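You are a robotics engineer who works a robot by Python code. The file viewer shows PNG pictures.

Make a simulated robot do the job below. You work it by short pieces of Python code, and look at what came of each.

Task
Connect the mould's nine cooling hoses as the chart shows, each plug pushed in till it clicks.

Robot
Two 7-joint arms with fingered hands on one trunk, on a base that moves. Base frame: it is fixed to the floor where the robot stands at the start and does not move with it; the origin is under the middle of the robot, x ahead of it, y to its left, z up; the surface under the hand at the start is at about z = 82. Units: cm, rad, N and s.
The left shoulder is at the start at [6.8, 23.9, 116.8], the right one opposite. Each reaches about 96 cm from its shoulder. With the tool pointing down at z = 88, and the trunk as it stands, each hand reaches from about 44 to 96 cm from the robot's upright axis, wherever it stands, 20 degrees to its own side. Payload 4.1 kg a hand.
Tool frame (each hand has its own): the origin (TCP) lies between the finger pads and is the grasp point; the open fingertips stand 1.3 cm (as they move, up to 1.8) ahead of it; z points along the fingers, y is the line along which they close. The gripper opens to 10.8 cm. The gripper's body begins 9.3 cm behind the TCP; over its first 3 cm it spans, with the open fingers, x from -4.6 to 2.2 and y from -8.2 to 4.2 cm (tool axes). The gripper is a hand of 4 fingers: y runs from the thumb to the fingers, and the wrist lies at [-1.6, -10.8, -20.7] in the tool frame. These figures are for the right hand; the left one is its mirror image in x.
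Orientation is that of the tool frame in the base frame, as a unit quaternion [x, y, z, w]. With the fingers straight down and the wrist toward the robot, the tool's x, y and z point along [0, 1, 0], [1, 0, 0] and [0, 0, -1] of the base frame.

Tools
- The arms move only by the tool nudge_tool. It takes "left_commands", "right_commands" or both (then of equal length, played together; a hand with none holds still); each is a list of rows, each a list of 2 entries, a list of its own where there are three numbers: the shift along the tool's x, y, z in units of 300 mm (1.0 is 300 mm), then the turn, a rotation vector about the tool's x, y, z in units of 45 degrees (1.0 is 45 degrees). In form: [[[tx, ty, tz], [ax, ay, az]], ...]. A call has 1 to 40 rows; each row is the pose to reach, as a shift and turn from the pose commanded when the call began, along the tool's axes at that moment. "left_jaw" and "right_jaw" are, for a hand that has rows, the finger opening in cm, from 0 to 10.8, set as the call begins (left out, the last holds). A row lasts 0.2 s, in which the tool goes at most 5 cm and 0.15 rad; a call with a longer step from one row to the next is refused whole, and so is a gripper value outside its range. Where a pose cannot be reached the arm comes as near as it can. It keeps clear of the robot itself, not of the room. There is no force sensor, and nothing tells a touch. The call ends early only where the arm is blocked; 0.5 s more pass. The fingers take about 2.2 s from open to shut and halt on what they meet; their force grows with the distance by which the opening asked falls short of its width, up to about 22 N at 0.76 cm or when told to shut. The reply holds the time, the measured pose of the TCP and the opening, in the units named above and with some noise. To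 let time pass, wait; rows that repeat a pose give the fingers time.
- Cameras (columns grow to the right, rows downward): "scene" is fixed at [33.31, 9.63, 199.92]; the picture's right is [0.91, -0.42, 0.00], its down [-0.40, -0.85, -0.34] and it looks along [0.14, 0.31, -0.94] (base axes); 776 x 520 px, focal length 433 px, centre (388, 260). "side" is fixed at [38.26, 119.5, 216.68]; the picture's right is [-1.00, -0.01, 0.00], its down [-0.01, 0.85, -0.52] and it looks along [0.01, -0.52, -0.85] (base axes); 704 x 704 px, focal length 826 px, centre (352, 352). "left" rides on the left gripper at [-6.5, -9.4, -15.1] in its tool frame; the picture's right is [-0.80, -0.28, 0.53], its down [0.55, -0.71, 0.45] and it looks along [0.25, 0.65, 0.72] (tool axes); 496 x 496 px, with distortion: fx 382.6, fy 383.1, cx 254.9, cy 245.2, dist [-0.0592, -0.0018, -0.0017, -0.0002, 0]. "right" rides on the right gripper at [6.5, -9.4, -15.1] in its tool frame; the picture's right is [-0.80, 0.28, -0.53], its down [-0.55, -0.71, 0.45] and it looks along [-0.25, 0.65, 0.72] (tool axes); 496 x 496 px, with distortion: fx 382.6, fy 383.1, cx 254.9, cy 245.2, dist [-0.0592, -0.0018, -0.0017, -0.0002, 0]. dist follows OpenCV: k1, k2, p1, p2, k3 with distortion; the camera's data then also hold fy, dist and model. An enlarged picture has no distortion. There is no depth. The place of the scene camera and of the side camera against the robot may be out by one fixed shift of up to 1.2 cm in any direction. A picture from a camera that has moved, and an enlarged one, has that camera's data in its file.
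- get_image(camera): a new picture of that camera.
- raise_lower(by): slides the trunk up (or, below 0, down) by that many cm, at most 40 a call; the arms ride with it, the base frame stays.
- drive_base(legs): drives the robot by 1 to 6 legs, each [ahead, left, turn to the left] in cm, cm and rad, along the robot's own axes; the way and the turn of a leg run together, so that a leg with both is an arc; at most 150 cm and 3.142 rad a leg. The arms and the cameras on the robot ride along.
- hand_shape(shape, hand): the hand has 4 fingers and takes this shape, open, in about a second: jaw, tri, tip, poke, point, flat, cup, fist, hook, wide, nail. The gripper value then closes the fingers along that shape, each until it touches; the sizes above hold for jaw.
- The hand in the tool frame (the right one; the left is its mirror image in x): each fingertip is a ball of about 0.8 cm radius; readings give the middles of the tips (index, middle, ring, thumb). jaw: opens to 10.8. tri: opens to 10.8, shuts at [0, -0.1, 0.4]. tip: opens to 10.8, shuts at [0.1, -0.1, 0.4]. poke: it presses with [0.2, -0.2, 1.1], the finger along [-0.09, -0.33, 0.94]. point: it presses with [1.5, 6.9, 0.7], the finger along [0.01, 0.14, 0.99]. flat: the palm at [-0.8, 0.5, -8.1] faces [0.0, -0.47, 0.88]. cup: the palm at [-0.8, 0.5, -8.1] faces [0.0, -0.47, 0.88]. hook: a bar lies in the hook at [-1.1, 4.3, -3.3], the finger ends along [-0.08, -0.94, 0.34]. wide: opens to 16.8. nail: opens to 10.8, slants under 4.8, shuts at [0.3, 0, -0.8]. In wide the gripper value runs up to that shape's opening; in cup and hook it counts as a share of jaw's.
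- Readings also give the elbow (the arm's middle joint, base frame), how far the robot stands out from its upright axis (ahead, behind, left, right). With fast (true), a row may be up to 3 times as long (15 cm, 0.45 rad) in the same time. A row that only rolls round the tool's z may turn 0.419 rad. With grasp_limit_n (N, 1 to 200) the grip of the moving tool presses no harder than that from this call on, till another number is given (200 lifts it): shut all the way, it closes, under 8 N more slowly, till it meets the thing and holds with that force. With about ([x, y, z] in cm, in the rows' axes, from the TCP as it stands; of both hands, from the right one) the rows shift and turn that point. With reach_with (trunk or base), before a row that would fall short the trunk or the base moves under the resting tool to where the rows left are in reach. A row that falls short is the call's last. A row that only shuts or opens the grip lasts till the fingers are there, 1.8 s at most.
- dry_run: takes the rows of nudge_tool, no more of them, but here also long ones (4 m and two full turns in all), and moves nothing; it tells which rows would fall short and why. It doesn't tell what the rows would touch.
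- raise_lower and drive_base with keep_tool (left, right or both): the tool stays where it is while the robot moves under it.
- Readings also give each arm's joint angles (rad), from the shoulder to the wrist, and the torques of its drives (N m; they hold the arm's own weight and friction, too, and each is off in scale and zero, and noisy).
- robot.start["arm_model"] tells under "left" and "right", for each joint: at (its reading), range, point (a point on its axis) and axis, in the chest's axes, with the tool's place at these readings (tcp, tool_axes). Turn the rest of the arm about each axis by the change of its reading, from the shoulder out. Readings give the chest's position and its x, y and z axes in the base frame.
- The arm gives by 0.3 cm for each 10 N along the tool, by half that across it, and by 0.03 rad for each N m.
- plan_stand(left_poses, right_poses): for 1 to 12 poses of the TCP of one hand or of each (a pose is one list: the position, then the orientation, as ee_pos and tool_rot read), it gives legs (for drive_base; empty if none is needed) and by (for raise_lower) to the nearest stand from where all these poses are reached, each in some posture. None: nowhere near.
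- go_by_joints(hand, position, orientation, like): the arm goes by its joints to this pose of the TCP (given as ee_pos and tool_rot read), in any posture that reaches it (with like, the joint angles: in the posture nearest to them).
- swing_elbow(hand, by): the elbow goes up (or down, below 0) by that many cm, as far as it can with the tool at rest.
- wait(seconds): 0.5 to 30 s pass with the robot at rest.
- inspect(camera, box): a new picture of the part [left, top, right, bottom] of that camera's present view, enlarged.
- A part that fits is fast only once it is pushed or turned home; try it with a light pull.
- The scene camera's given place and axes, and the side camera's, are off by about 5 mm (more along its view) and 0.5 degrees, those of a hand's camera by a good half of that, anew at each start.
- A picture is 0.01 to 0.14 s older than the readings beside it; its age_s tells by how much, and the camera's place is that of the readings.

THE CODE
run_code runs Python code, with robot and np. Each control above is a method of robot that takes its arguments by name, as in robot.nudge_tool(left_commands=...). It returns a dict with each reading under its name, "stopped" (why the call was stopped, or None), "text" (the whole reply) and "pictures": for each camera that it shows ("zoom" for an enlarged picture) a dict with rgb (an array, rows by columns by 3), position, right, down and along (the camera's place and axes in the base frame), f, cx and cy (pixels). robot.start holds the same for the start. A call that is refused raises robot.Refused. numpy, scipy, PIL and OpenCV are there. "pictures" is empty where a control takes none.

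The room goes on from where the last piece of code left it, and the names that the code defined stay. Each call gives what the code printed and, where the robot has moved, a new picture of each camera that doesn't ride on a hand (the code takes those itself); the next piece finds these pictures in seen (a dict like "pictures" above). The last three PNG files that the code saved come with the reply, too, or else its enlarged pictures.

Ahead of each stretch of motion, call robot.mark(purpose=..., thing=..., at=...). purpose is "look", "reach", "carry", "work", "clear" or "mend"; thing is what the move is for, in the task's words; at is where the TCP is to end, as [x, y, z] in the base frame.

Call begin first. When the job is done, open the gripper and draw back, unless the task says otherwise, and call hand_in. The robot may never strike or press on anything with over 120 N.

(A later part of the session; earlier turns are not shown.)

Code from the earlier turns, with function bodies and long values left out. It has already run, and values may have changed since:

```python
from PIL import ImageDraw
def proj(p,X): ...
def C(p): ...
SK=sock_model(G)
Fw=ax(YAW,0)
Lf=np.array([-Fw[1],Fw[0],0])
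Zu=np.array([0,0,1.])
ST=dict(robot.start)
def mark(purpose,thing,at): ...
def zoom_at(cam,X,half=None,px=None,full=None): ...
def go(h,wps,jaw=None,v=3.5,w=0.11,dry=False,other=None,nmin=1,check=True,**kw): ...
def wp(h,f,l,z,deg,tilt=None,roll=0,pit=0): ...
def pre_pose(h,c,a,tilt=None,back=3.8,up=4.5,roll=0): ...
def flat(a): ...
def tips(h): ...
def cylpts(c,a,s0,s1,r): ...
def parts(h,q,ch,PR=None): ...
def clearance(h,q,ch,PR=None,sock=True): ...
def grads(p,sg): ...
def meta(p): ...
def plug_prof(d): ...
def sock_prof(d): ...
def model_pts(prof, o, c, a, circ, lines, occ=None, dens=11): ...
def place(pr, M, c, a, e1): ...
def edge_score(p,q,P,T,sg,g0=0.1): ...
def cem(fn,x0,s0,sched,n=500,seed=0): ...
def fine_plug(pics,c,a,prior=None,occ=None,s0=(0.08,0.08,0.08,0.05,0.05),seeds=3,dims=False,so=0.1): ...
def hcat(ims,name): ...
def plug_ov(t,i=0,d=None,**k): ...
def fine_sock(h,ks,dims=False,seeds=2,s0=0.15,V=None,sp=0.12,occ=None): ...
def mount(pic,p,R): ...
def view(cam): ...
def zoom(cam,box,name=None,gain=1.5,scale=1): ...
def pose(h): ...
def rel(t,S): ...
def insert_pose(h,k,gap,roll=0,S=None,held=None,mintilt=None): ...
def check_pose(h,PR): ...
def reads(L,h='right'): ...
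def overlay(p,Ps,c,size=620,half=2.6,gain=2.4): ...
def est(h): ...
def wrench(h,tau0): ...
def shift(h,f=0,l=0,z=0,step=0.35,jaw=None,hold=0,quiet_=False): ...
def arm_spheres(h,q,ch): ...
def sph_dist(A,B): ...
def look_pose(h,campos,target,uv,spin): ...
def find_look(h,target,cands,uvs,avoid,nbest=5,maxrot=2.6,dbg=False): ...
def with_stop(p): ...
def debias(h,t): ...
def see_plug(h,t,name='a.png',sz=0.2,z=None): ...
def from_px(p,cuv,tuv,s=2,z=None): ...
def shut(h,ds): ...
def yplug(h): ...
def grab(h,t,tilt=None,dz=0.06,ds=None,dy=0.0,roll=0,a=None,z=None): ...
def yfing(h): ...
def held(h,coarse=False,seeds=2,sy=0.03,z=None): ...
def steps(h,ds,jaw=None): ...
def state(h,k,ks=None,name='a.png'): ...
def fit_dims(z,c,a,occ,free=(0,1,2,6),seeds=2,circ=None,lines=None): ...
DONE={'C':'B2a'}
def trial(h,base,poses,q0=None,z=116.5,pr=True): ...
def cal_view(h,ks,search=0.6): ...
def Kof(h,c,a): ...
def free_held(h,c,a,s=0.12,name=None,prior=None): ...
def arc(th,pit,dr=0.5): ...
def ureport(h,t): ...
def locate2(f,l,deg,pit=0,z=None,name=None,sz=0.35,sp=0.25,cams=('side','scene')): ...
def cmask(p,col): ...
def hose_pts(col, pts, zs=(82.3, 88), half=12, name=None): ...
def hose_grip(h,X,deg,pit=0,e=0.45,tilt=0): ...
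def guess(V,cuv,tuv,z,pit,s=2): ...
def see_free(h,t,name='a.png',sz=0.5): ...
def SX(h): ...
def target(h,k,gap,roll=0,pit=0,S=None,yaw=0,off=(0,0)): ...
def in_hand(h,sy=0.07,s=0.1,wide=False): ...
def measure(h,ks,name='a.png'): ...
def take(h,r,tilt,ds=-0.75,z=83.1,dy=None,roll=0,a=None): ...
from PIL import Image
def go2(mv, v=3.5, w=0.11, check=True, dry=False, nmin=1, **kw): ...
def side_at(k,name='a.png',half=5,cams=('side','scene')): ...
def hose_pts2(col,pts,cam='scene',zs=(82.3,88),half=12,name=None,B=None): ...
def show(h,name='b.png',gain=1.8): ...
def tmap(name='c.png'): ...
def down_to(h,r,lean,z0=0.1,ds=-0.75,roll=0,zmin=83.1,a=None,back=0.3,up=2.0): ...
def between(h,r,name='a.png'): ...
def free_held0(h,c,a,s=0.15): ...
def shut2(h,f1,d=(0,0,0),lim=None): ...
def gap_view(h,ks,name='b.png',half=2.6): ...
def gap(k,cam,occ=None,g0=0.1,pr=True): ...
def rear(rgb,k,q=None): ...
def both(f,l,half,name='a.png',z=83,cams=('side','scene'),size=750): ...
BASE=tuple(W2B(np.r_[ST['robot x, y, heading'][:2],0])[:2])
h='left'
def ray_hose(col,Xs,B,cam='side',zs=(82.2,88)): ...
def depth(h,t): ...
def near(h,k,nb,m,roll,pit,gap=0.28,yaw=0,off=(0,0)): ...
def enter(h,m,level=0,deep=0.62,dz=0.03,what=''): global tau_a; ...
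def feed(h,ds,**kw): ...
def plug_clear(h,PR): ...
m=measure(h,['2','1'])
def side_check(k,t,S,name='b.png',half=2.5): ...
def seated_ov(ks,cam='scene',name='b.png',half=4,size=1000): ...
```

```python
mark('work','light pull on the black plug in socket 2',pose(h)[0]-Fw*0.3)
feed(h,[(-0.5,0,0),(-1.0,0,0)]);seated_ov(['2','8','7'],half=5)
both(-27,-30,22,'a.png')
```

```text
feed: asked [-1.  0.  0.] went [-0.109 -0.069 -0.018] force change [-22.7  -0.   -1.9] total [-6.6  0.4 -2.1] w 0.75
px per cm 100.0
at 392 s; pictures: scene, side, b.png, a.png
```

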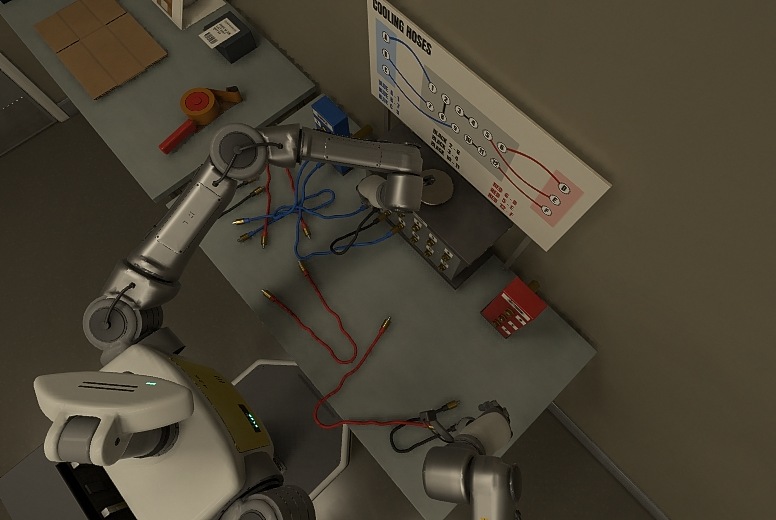

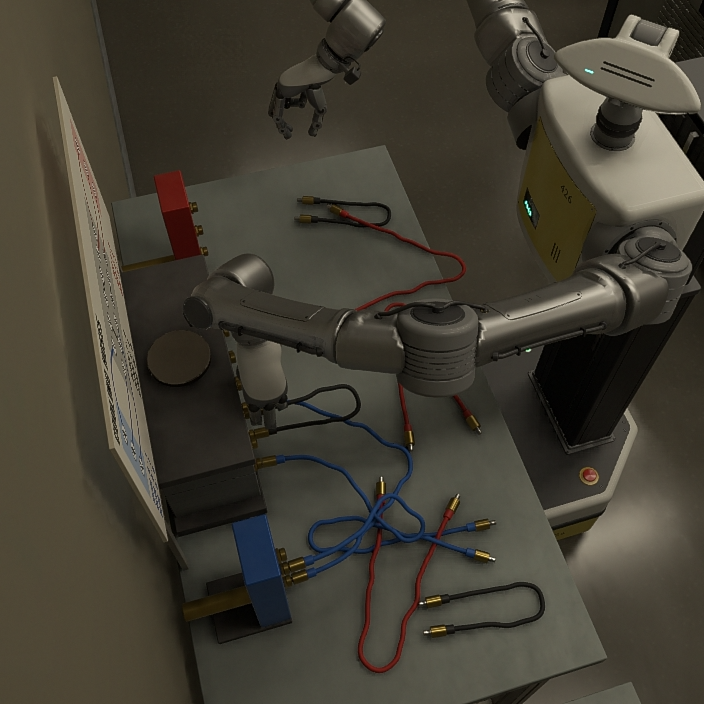

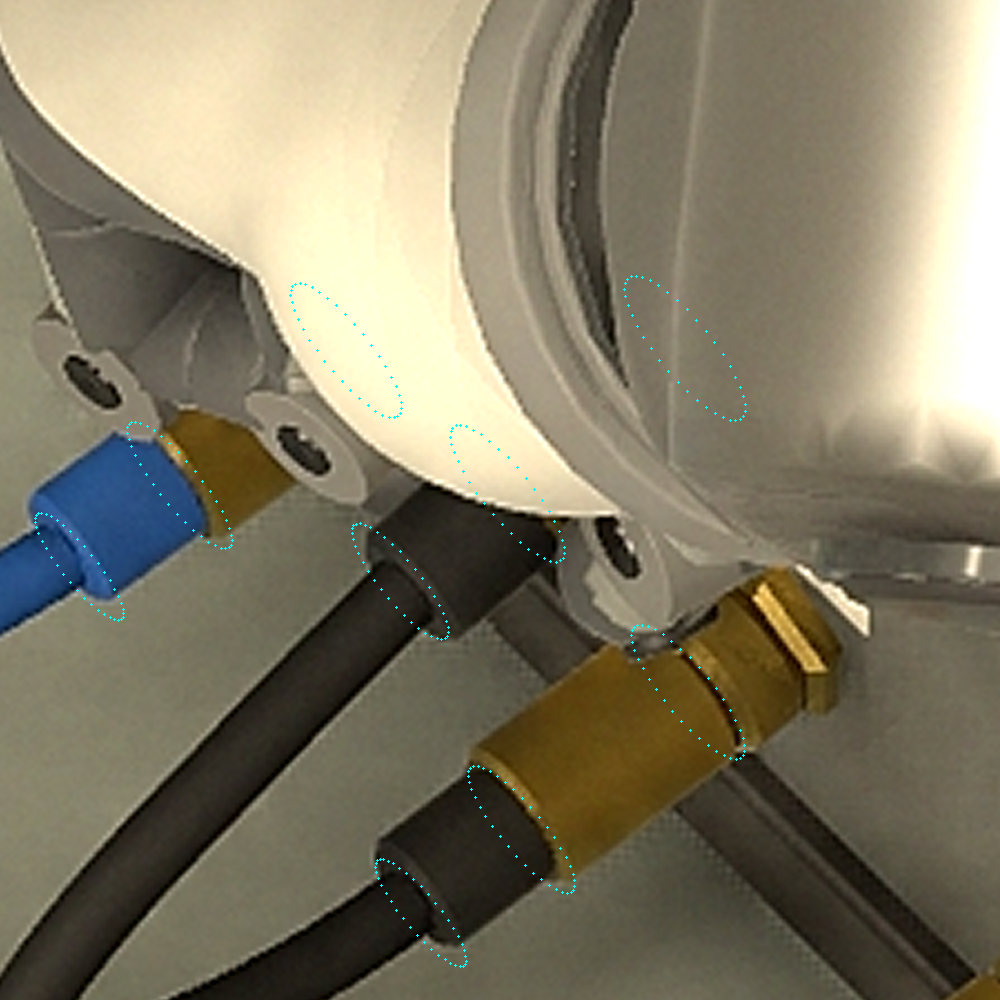

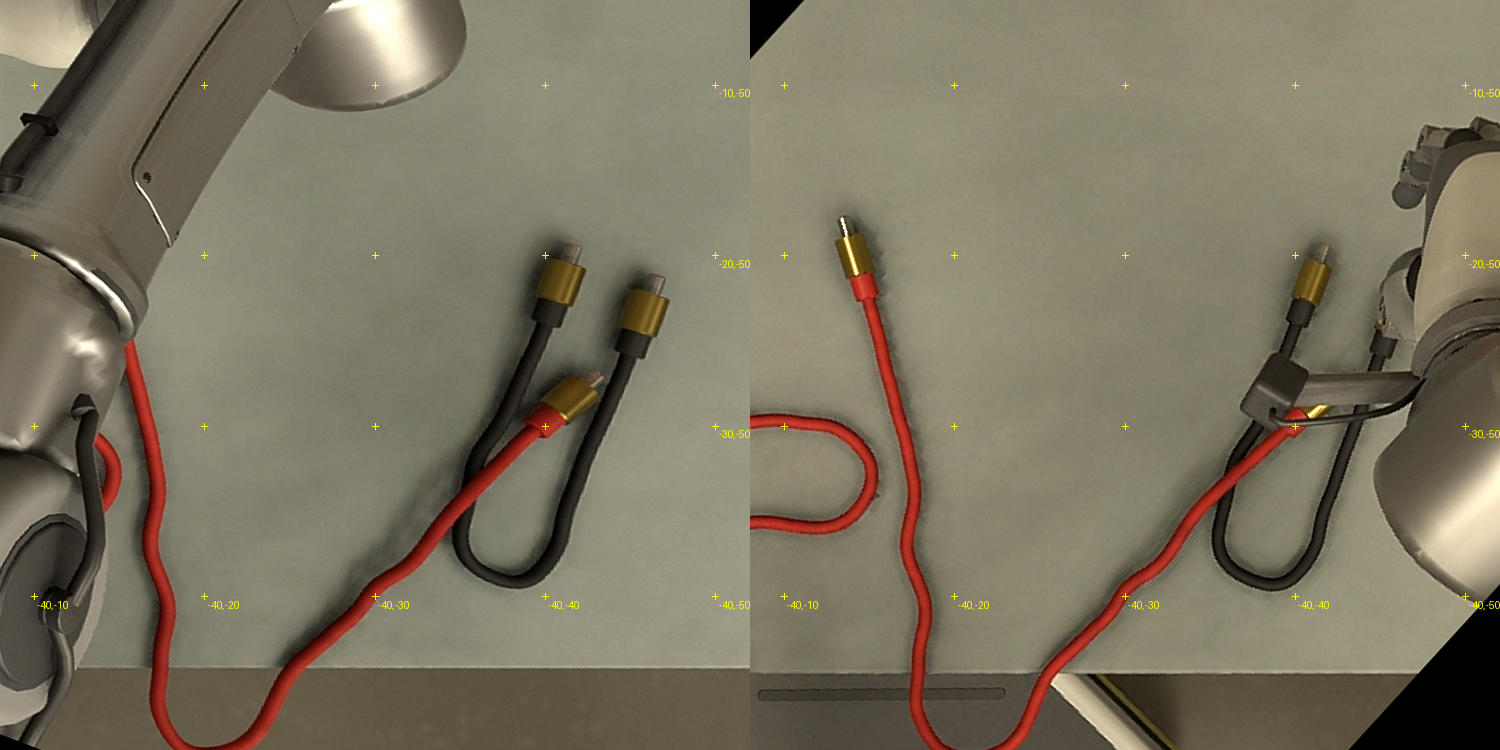

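```python
DONE['2']='K2a'
k3=locate2(-21.6,-40.9,-17,cams=('side','scene'))
p,R=pose('left')
L=[(p+Zu*3.5-Fw*1.8,R),wp('left',-12,13,105,-20,tilt=6),wp('left',-22,20,106,-65,tilt=6)]
PP=pre_pose('right',k3['c'],flat(k3['a']),tilt=np.radians(7),back=2.8,up=4.2)
Rr=[PP];trial('left',BASE,L);trial('right',BASE,Rr)
mark('reach','black hose plug (left hand clears socket 2)',PP[0])
go2({'left':(L,2.8,2),'right':(Rr,2.7,0)},w=0.12)
h='right';r=see_free(h,k3,sz=0.15);g,a,b=gap('2','side');side_at('2','b.png',cams=('side',),half=4)
```

```text
[-21.538 -40.927  82.909] hd -20.0 pitch 0.8 inl 128 [90, 90]
  [ -3.7   8.3 100.7] err 0.000 mg 0.36 worst 0.000 0.31 [ 1.9  0.6 -2.   1.2 -1.4  1.6 -0.8] elbow [-26.  21. 134.] hand:plate 2.1
  [-12.  13. 105.] err 0.000 mg 0.46 worst 0.000 0.38 [ 2.1  1.  -1.9  1.8 -1.6  1.5 -0.8] elbow [-33.  31. 140.] 
  [-22.  20. 106.] err 0.000 mg 0.21 worst 0.000 0.21 [ 1.9  1.6 -1.7  2.3 -1.8  1.3 -1.5] elbow [-48.  48. 134.] 
  [-24.2 -40.   87.6] err 0.000 mg 0.38 worst 0.001 0.16 [ 1.6  1.1 -1.9  2.  -1.7  1.6  0. ] elbow [-32. -54. 127.] 
left n=16 at [-22.396  20.037 106.111] err [-0.396  0.037  0.111] rot [ 0.003 -0.001  0.004] w 2.82
right n=16 at [-24.393 -39.847  87.534] err [-0.181  0.105 -0.032] rot [-0.004  0.001  0.001] w 2.67
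  seen q 0.80:  in tool: c [2.172 0.071 5.026] tilt 6.9 yaw 0.5 | bench [-21.823 -40.874  82.809] hd -20.4 pitch 0.1
t 396 2 by side: gap 0.036 yaw -2.7 pitch 4.6 (q 0.67 0.65)
at 396 s; pictures: scene, side, a.png, b.png
```

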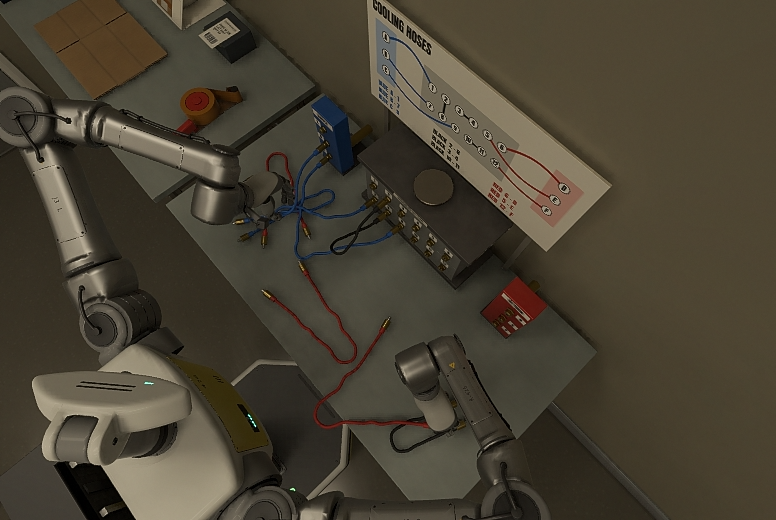

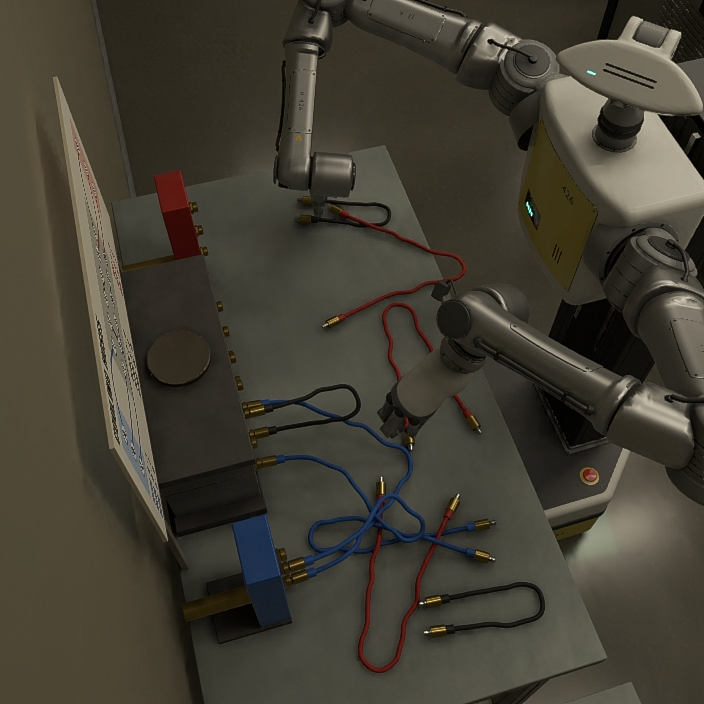

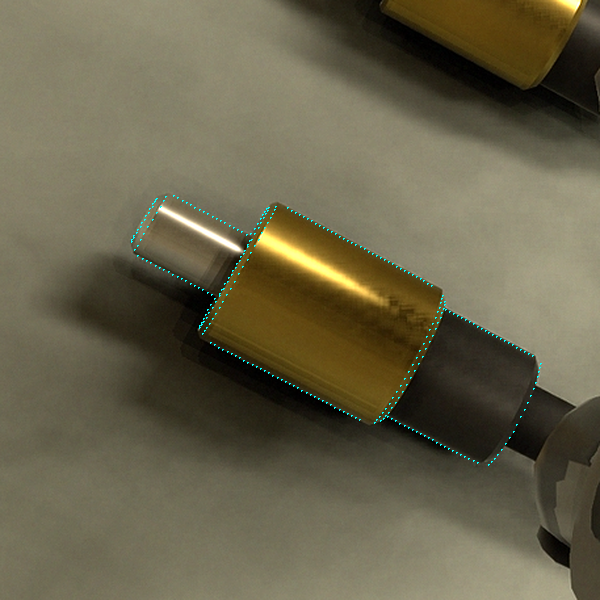

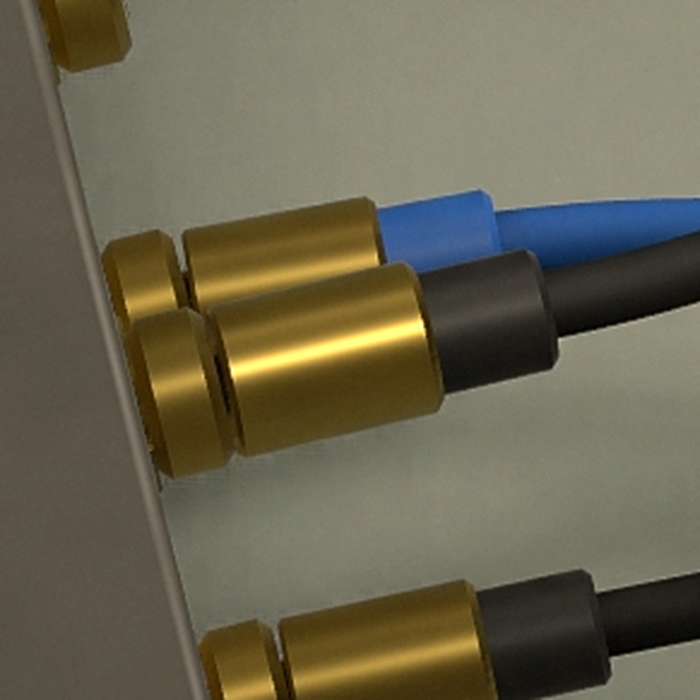

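```python
def on_z(h,r,z):
    o=C(view(h))['position'];r['c']=o+(r['c']-o)*(z-o[2])/(r['c'][2]-o[2]);return r
r=on_z(h,r,82.88)
f1=down_to(h,r,7,z0=0.15,ds=-0.78,zmin=83.05)
if f1['ax'](0)[2]<0.45 and abs(f1['ax'](0)[1])<0.5: t=shut2(h,f1,lim=200)
```

```text
right n=5 at [-22.387 -40.793  83.324] err [ 0.15  -0.272  0.274] rot [-0.    -0.001 -0.002] w 2.71
  force [ 1.5  1.1 -6. ]
  free q 0.83 w 2.71  in tool: c [ 0.657 -0.132  0.523] tilt 7.1 yaw -0.1 | bench [-21.67  -40.921  82.885] hd -20.5 pitch -0.0
  axis at the thumb (y,z) [-0.131  0.442] s -0.66 tips below the axis (index, middle, thumb) [-0.094  0.149 -0.059] tips y [ 2.09  2.1  -2.13]
  shut: force [-1.7 -0.9  1.5] [[1.06, 1.28, 0.44], [-1.0, 1.21, 0.27], [-2.71, -0.83, -6.3], [-0.1, -1.56, 0.32]]
  t 399.2 held q 0.77 K 0.23 w 1.34  in tool: c [0.618 0.022 0.496] tilt 7.1 yaw -0.6 | bench [-21.719 -41.039  82.836] hd -19.8 pitch -0.0
  tips below the axis [-0.112 -0.024 -0.087]
at 399 s; pictures: scene, side, a.png
```

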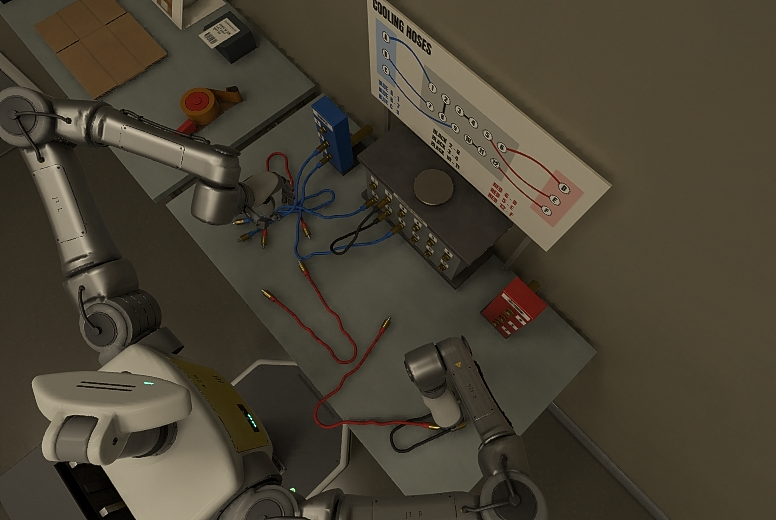

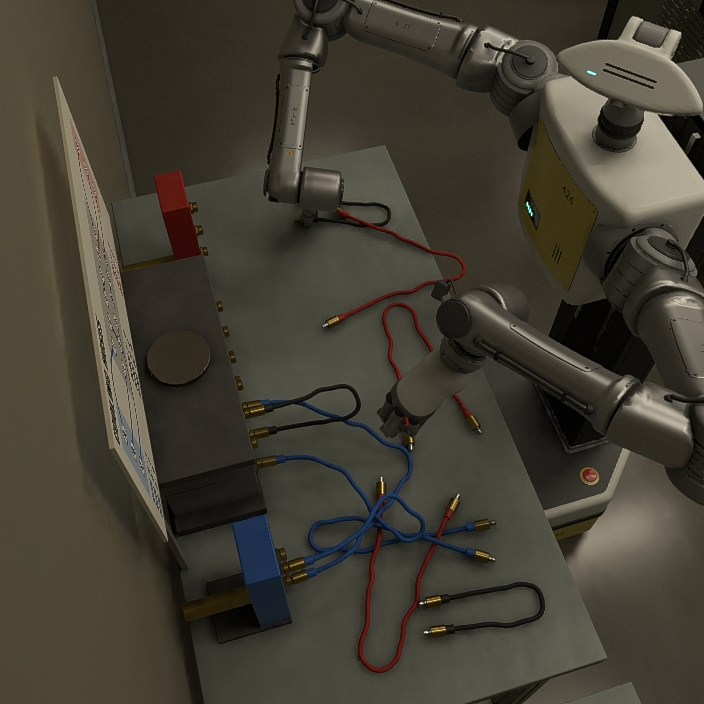

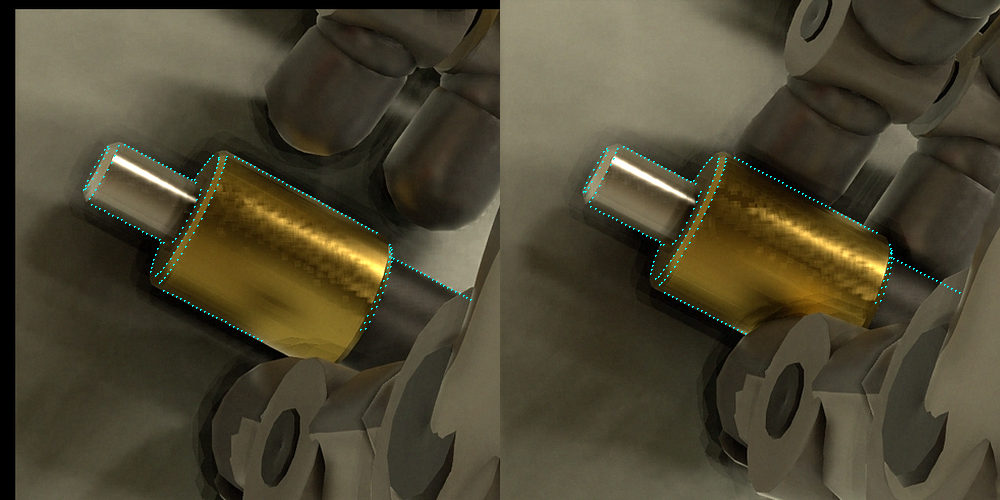

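```python
P=target(h,'10',1.4,10,7,off=(0,0.25))
W=[wp(h,-17,-39.5,85.5,-5,tilt=7,pit=8),wp(h,-12.5,-29,87.5,20,tilt=7,pit=14),wp(h,-10,-13,89,20,tilt=7,pit=14,roll=6),wp(h,-7,-4.5,89.2,5,tilt=7,pit=9,roll=10),P]
trial(h,BASE,W)
mark('carry','black hose plug to socket 10',P[0])
go(h,W,v=4.3,w=0.13)
m=measure(h,['10','4']);d=depth(h,m['t'])
```

```text
[-17.  -39.5  85.5] err 0.000 mg 0.48 worst 0.000 0.39 [ 1.6  1.  -2.   1.9 -1.9  1.5 -0.1] elbow [-30. -52. 126.] 
  [-12.5 -29.   87.5] err 0.000 mg 0.54 worst 0.000 0.49 [ 1.7  0.9 -1.9  2.  -2.1  1.4 -0.2] elbow [-28. -47. 128.] 
  [-10. -13.  89.] err 0.000 mg 0.61 worst 0.000 0.56 [ 1.8  0.5 -1.9  1.7 -1.9  1.4 -0.2] elbow [-24. -35. 128.] 
  [-7.  -4.5 89.2] err 0.000 mg 0.55 worst 0.000 0.55 [ 1.8  0.3 -1.8  1.3 -1.6  1.5 -0.3] elbow [-24. -26. 126.] 
  [-4.5 -2.8 89.3] err 0.000 mg 0.51 worst 0.000 0.51 [ 1.8  0.2 -1.9  1.  -1.5  1.5 -0.4] elbow [-24. -23. 124.] cam:plate 2.7 hand:s11 3.3
right n=15 at [-4.764 -2.448 88.924] err [-0.262  0.348 -0.328] rot [-0.002 -0.002 -0.002] w 1.11
  sock ['10', '4'] d(f,l,z) [-0.231  0.067 -0.194]  q 0.82
  t 403.5 held q 0.71 K 0.22 w 1.11  in tool: c [0.618 0.019 0.563] tilt 6.9 yaw -1.0 | bench [-4.027 -2.393 88.533] hd 0.2 pitch 7.4
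  pin tip from the mouth: f -1.42 l 0.30 z 0.07 | yaw 0.2 pitch 7.4
  tips below the axis [-0.205 -0.059 -0.156] [[0.89, 1.34, 0.39], [-1.08, 1.18, 0.3], [-0.1, -1.56, 0.32]]
at 403 s; pictures: scene, side, a.png
```

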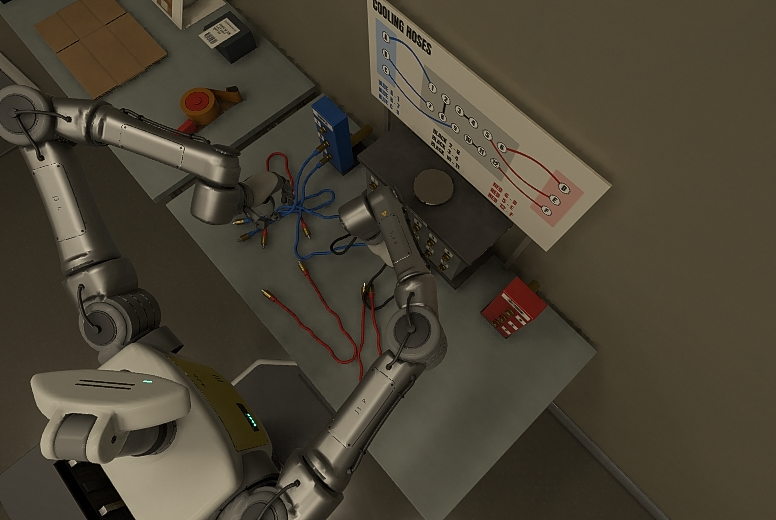

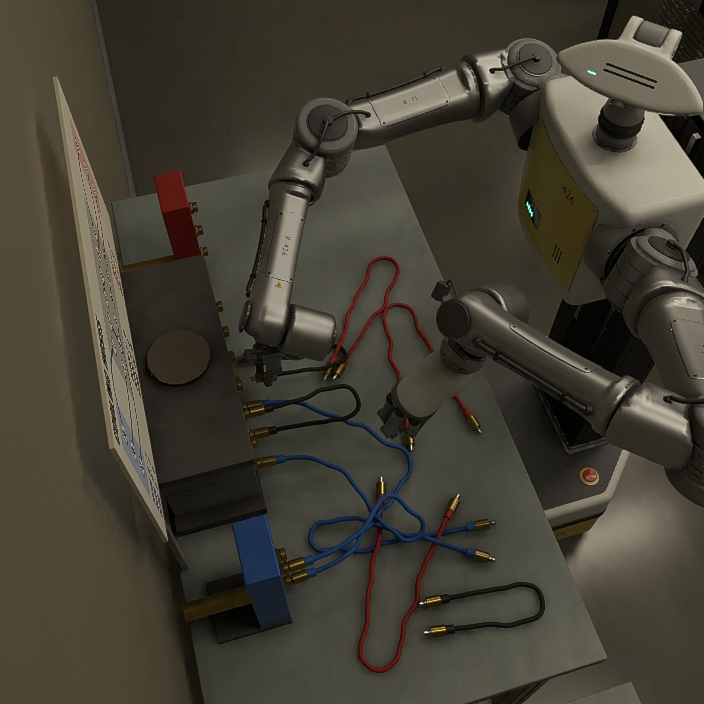

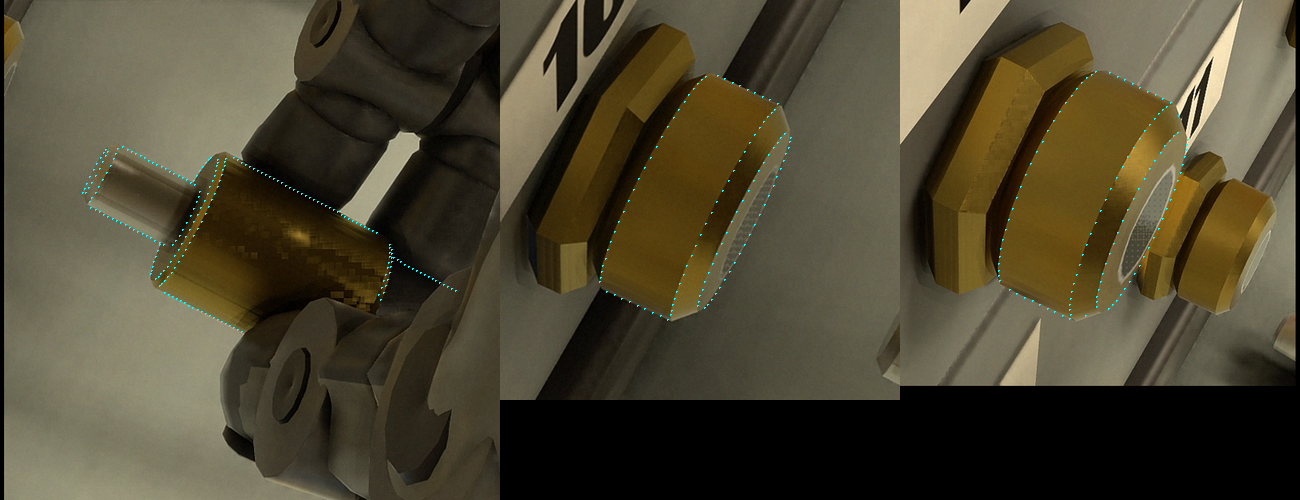

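```python
m=near(h,'10','4',m,10,6)
ok=m['t']['q']>0.6 and np.hypot(*m['tip'][1:])<0.22 and -0.55<m['tip'][0]<-0.05
if ok:
    enter(h,m,level=1.5,what='black plug into socket 10');side_at('10','b.png');V=show(h,'c.png')
```

```text
right n=1 at [-3.539 -2.918 89.15 ] err [ 0.086 -0.178  0.221] rot [0.002 0.005 0.003] w 1.04
  sock ['10', '4'] d(f,l,z) [-0.205  0.005  0.052]  q 0.84
  t 404.3 held q 0.75 K 0.23 w 1.04  in tool: c [ 0.66  -0.059  0.499] tilt 6.1 yaw -2.2 | bench [-2.786 -2.796 88.822] hd 1.2 pitch 6.8
  pin tip from the mouth: f -0.20 l 0.00 z 0.09 | yaw 1.2 pitch 6.8
  tips below the axis [-0.034 -0.014 -0.098] [[0.9, 1.12, 0.49], [-1.08, 1.18, 0.3], [-0.1, -1.56, 0.32]]
  feed: asked [ 0.821 -0.002  0.023] went [ 0.669 -0.051 -0.014] force change [ 5.4  1.5 -0.7] total [ 5.4  1.5 -0.7] w 1.12
at 405 s; pictures: scene, side, a.png, b.png, c.png
```

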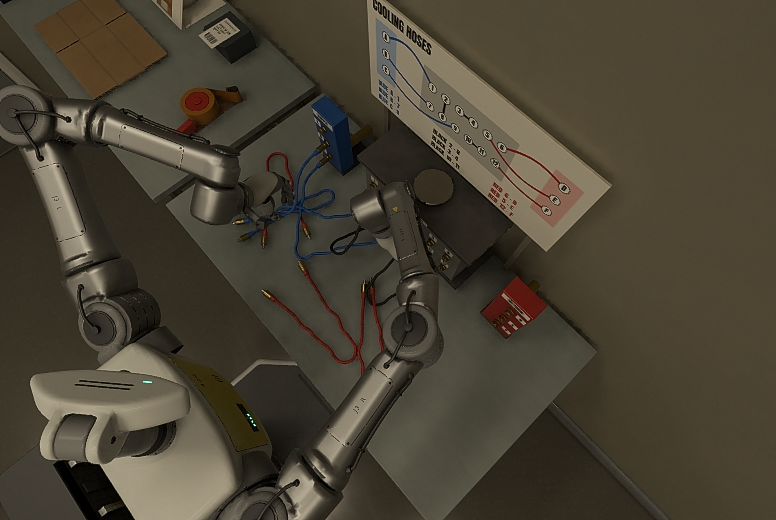

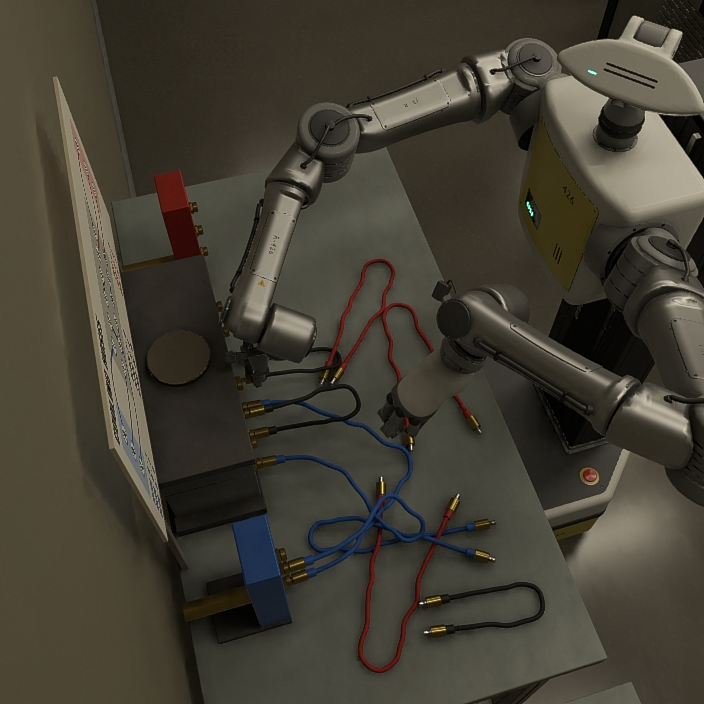

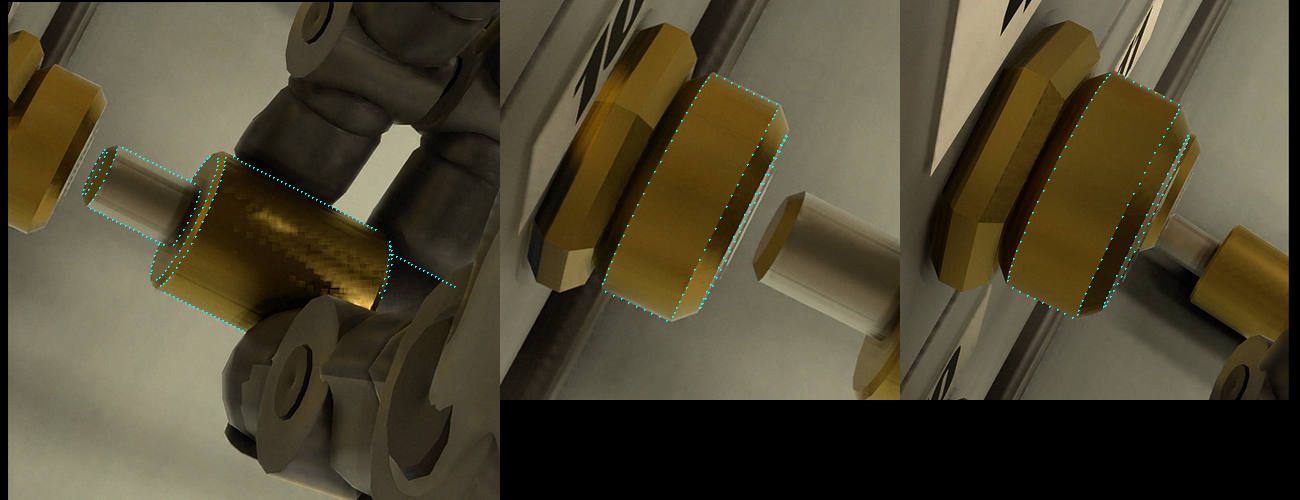

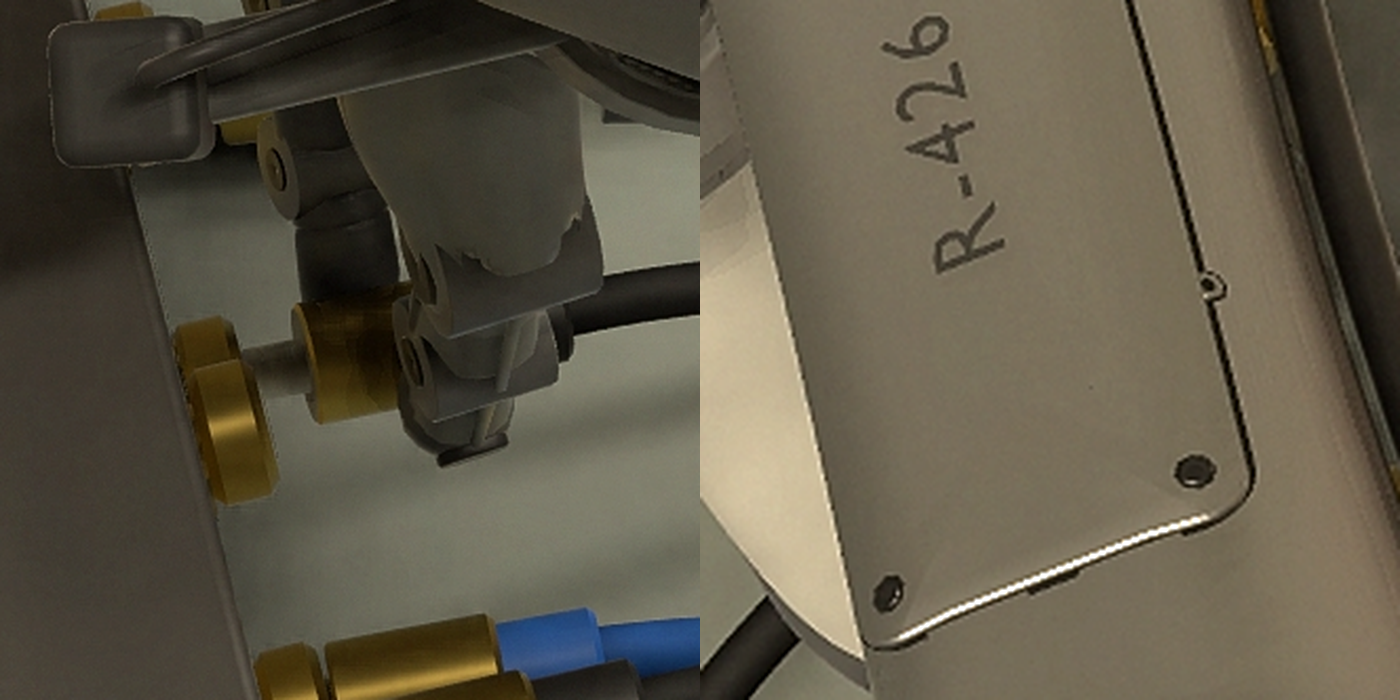

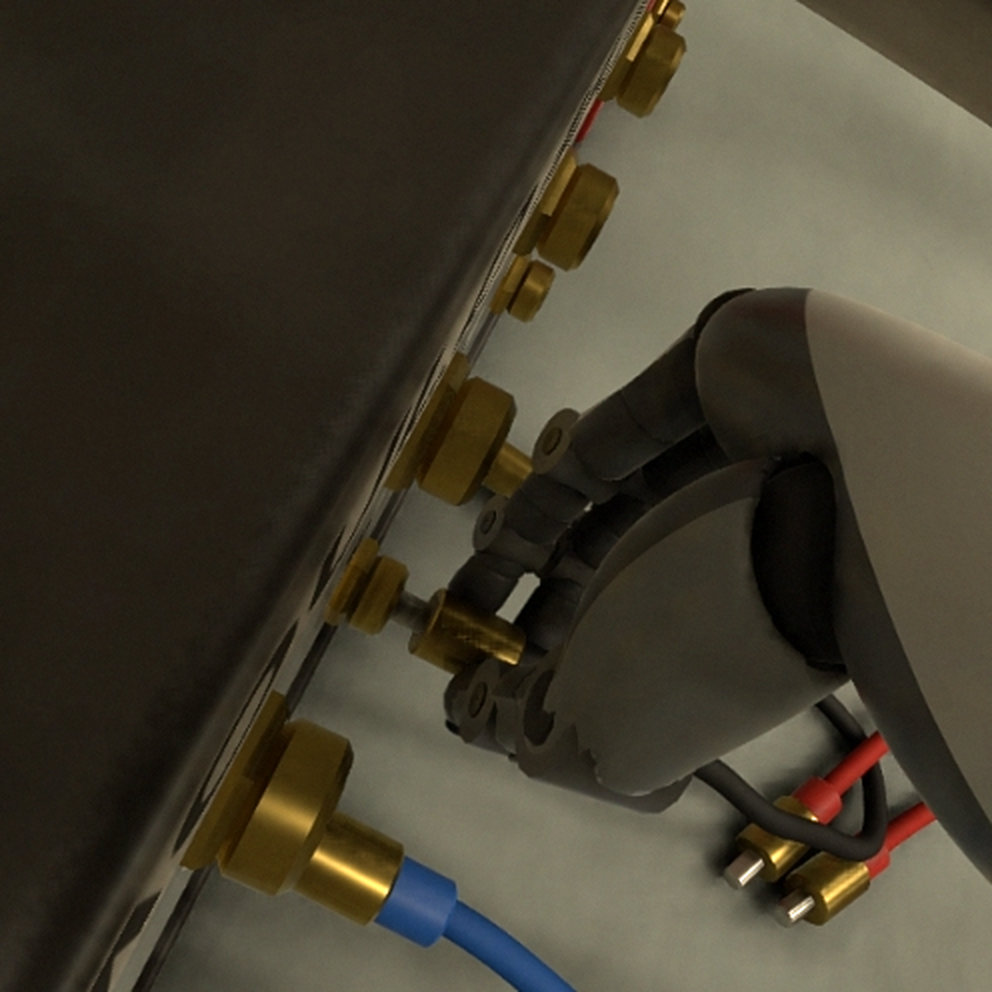

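```python
feed(h,[(0.4,0,0,0.5),(0.8,0,0,1.2),(1.15,0,0,1.5),(1.42,0,0,1.5)])
print(ST[h+'_fingertips']);side_at('10','b.png',cams=('side',),half=4);check_pose(h,pose(h))
```

```text
feed: asked [1.425 0.    0.082] went [1.093 0.135 0.368] force change [13.4  2.  -4.3] total [18.9  3.2 -4.8] w 1.12
[[1.01, 1.18, 0.42], [-1.08, 1.18, 0.3], [-2.73, -0.44, -7.07], [-0.1, -1.56, 0.32]]
  pose check: err 0.000 margin 0.32 wrist:plate 5.4 fore:ring 5.5 elbow:plate 13.8 j7:plate 2.7 cam:ring 0.7 hand:s5 0.3
at 407 s; pictures: scene, side, b.png
```

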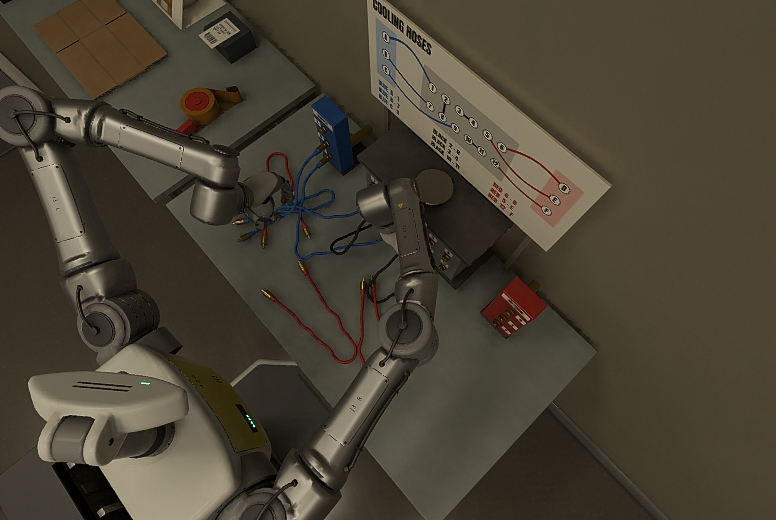

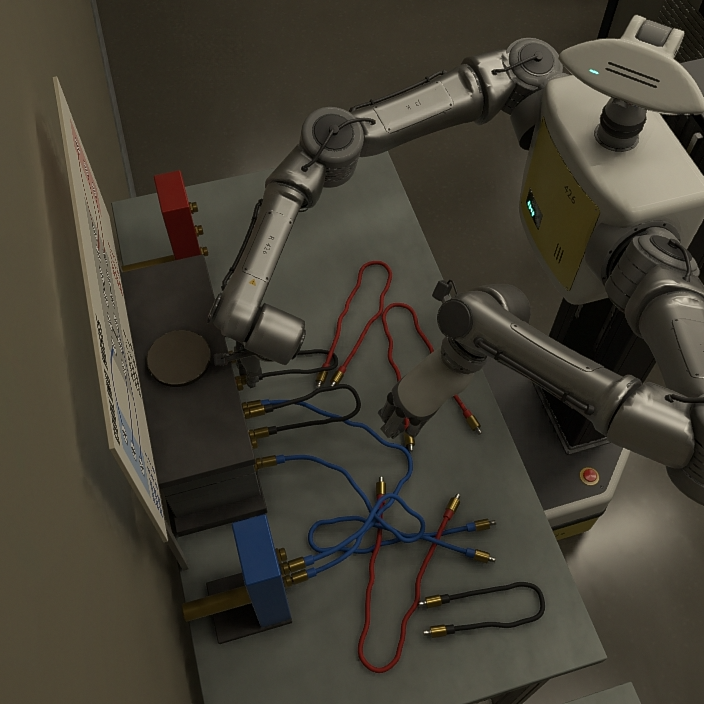

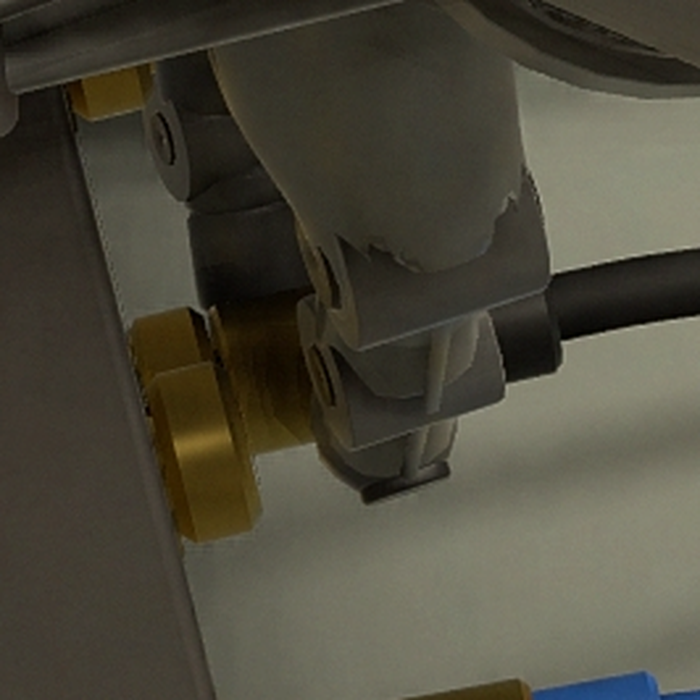

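```python
mark('work','light pull on the black plug in socket 10',pose(h)[0]-Fw*0.3)
feed(h,[(-0.5,0,0),(-1.0,0,0)]);side_at('10','b.png',cams=('side',),half=4)
both(-14,-10,14,'a.png');V=show(h,'c.png')
```

```text
feed: asked [-1.  0.  0.] went [-0.145 -0.049 -0.01 ] force change [-25.9  -4.3   0.3] total [-7.  -0.7 -4.7] w 1.06
at 408 s; pictures: scene, side, b.png, a.png, c.png
```

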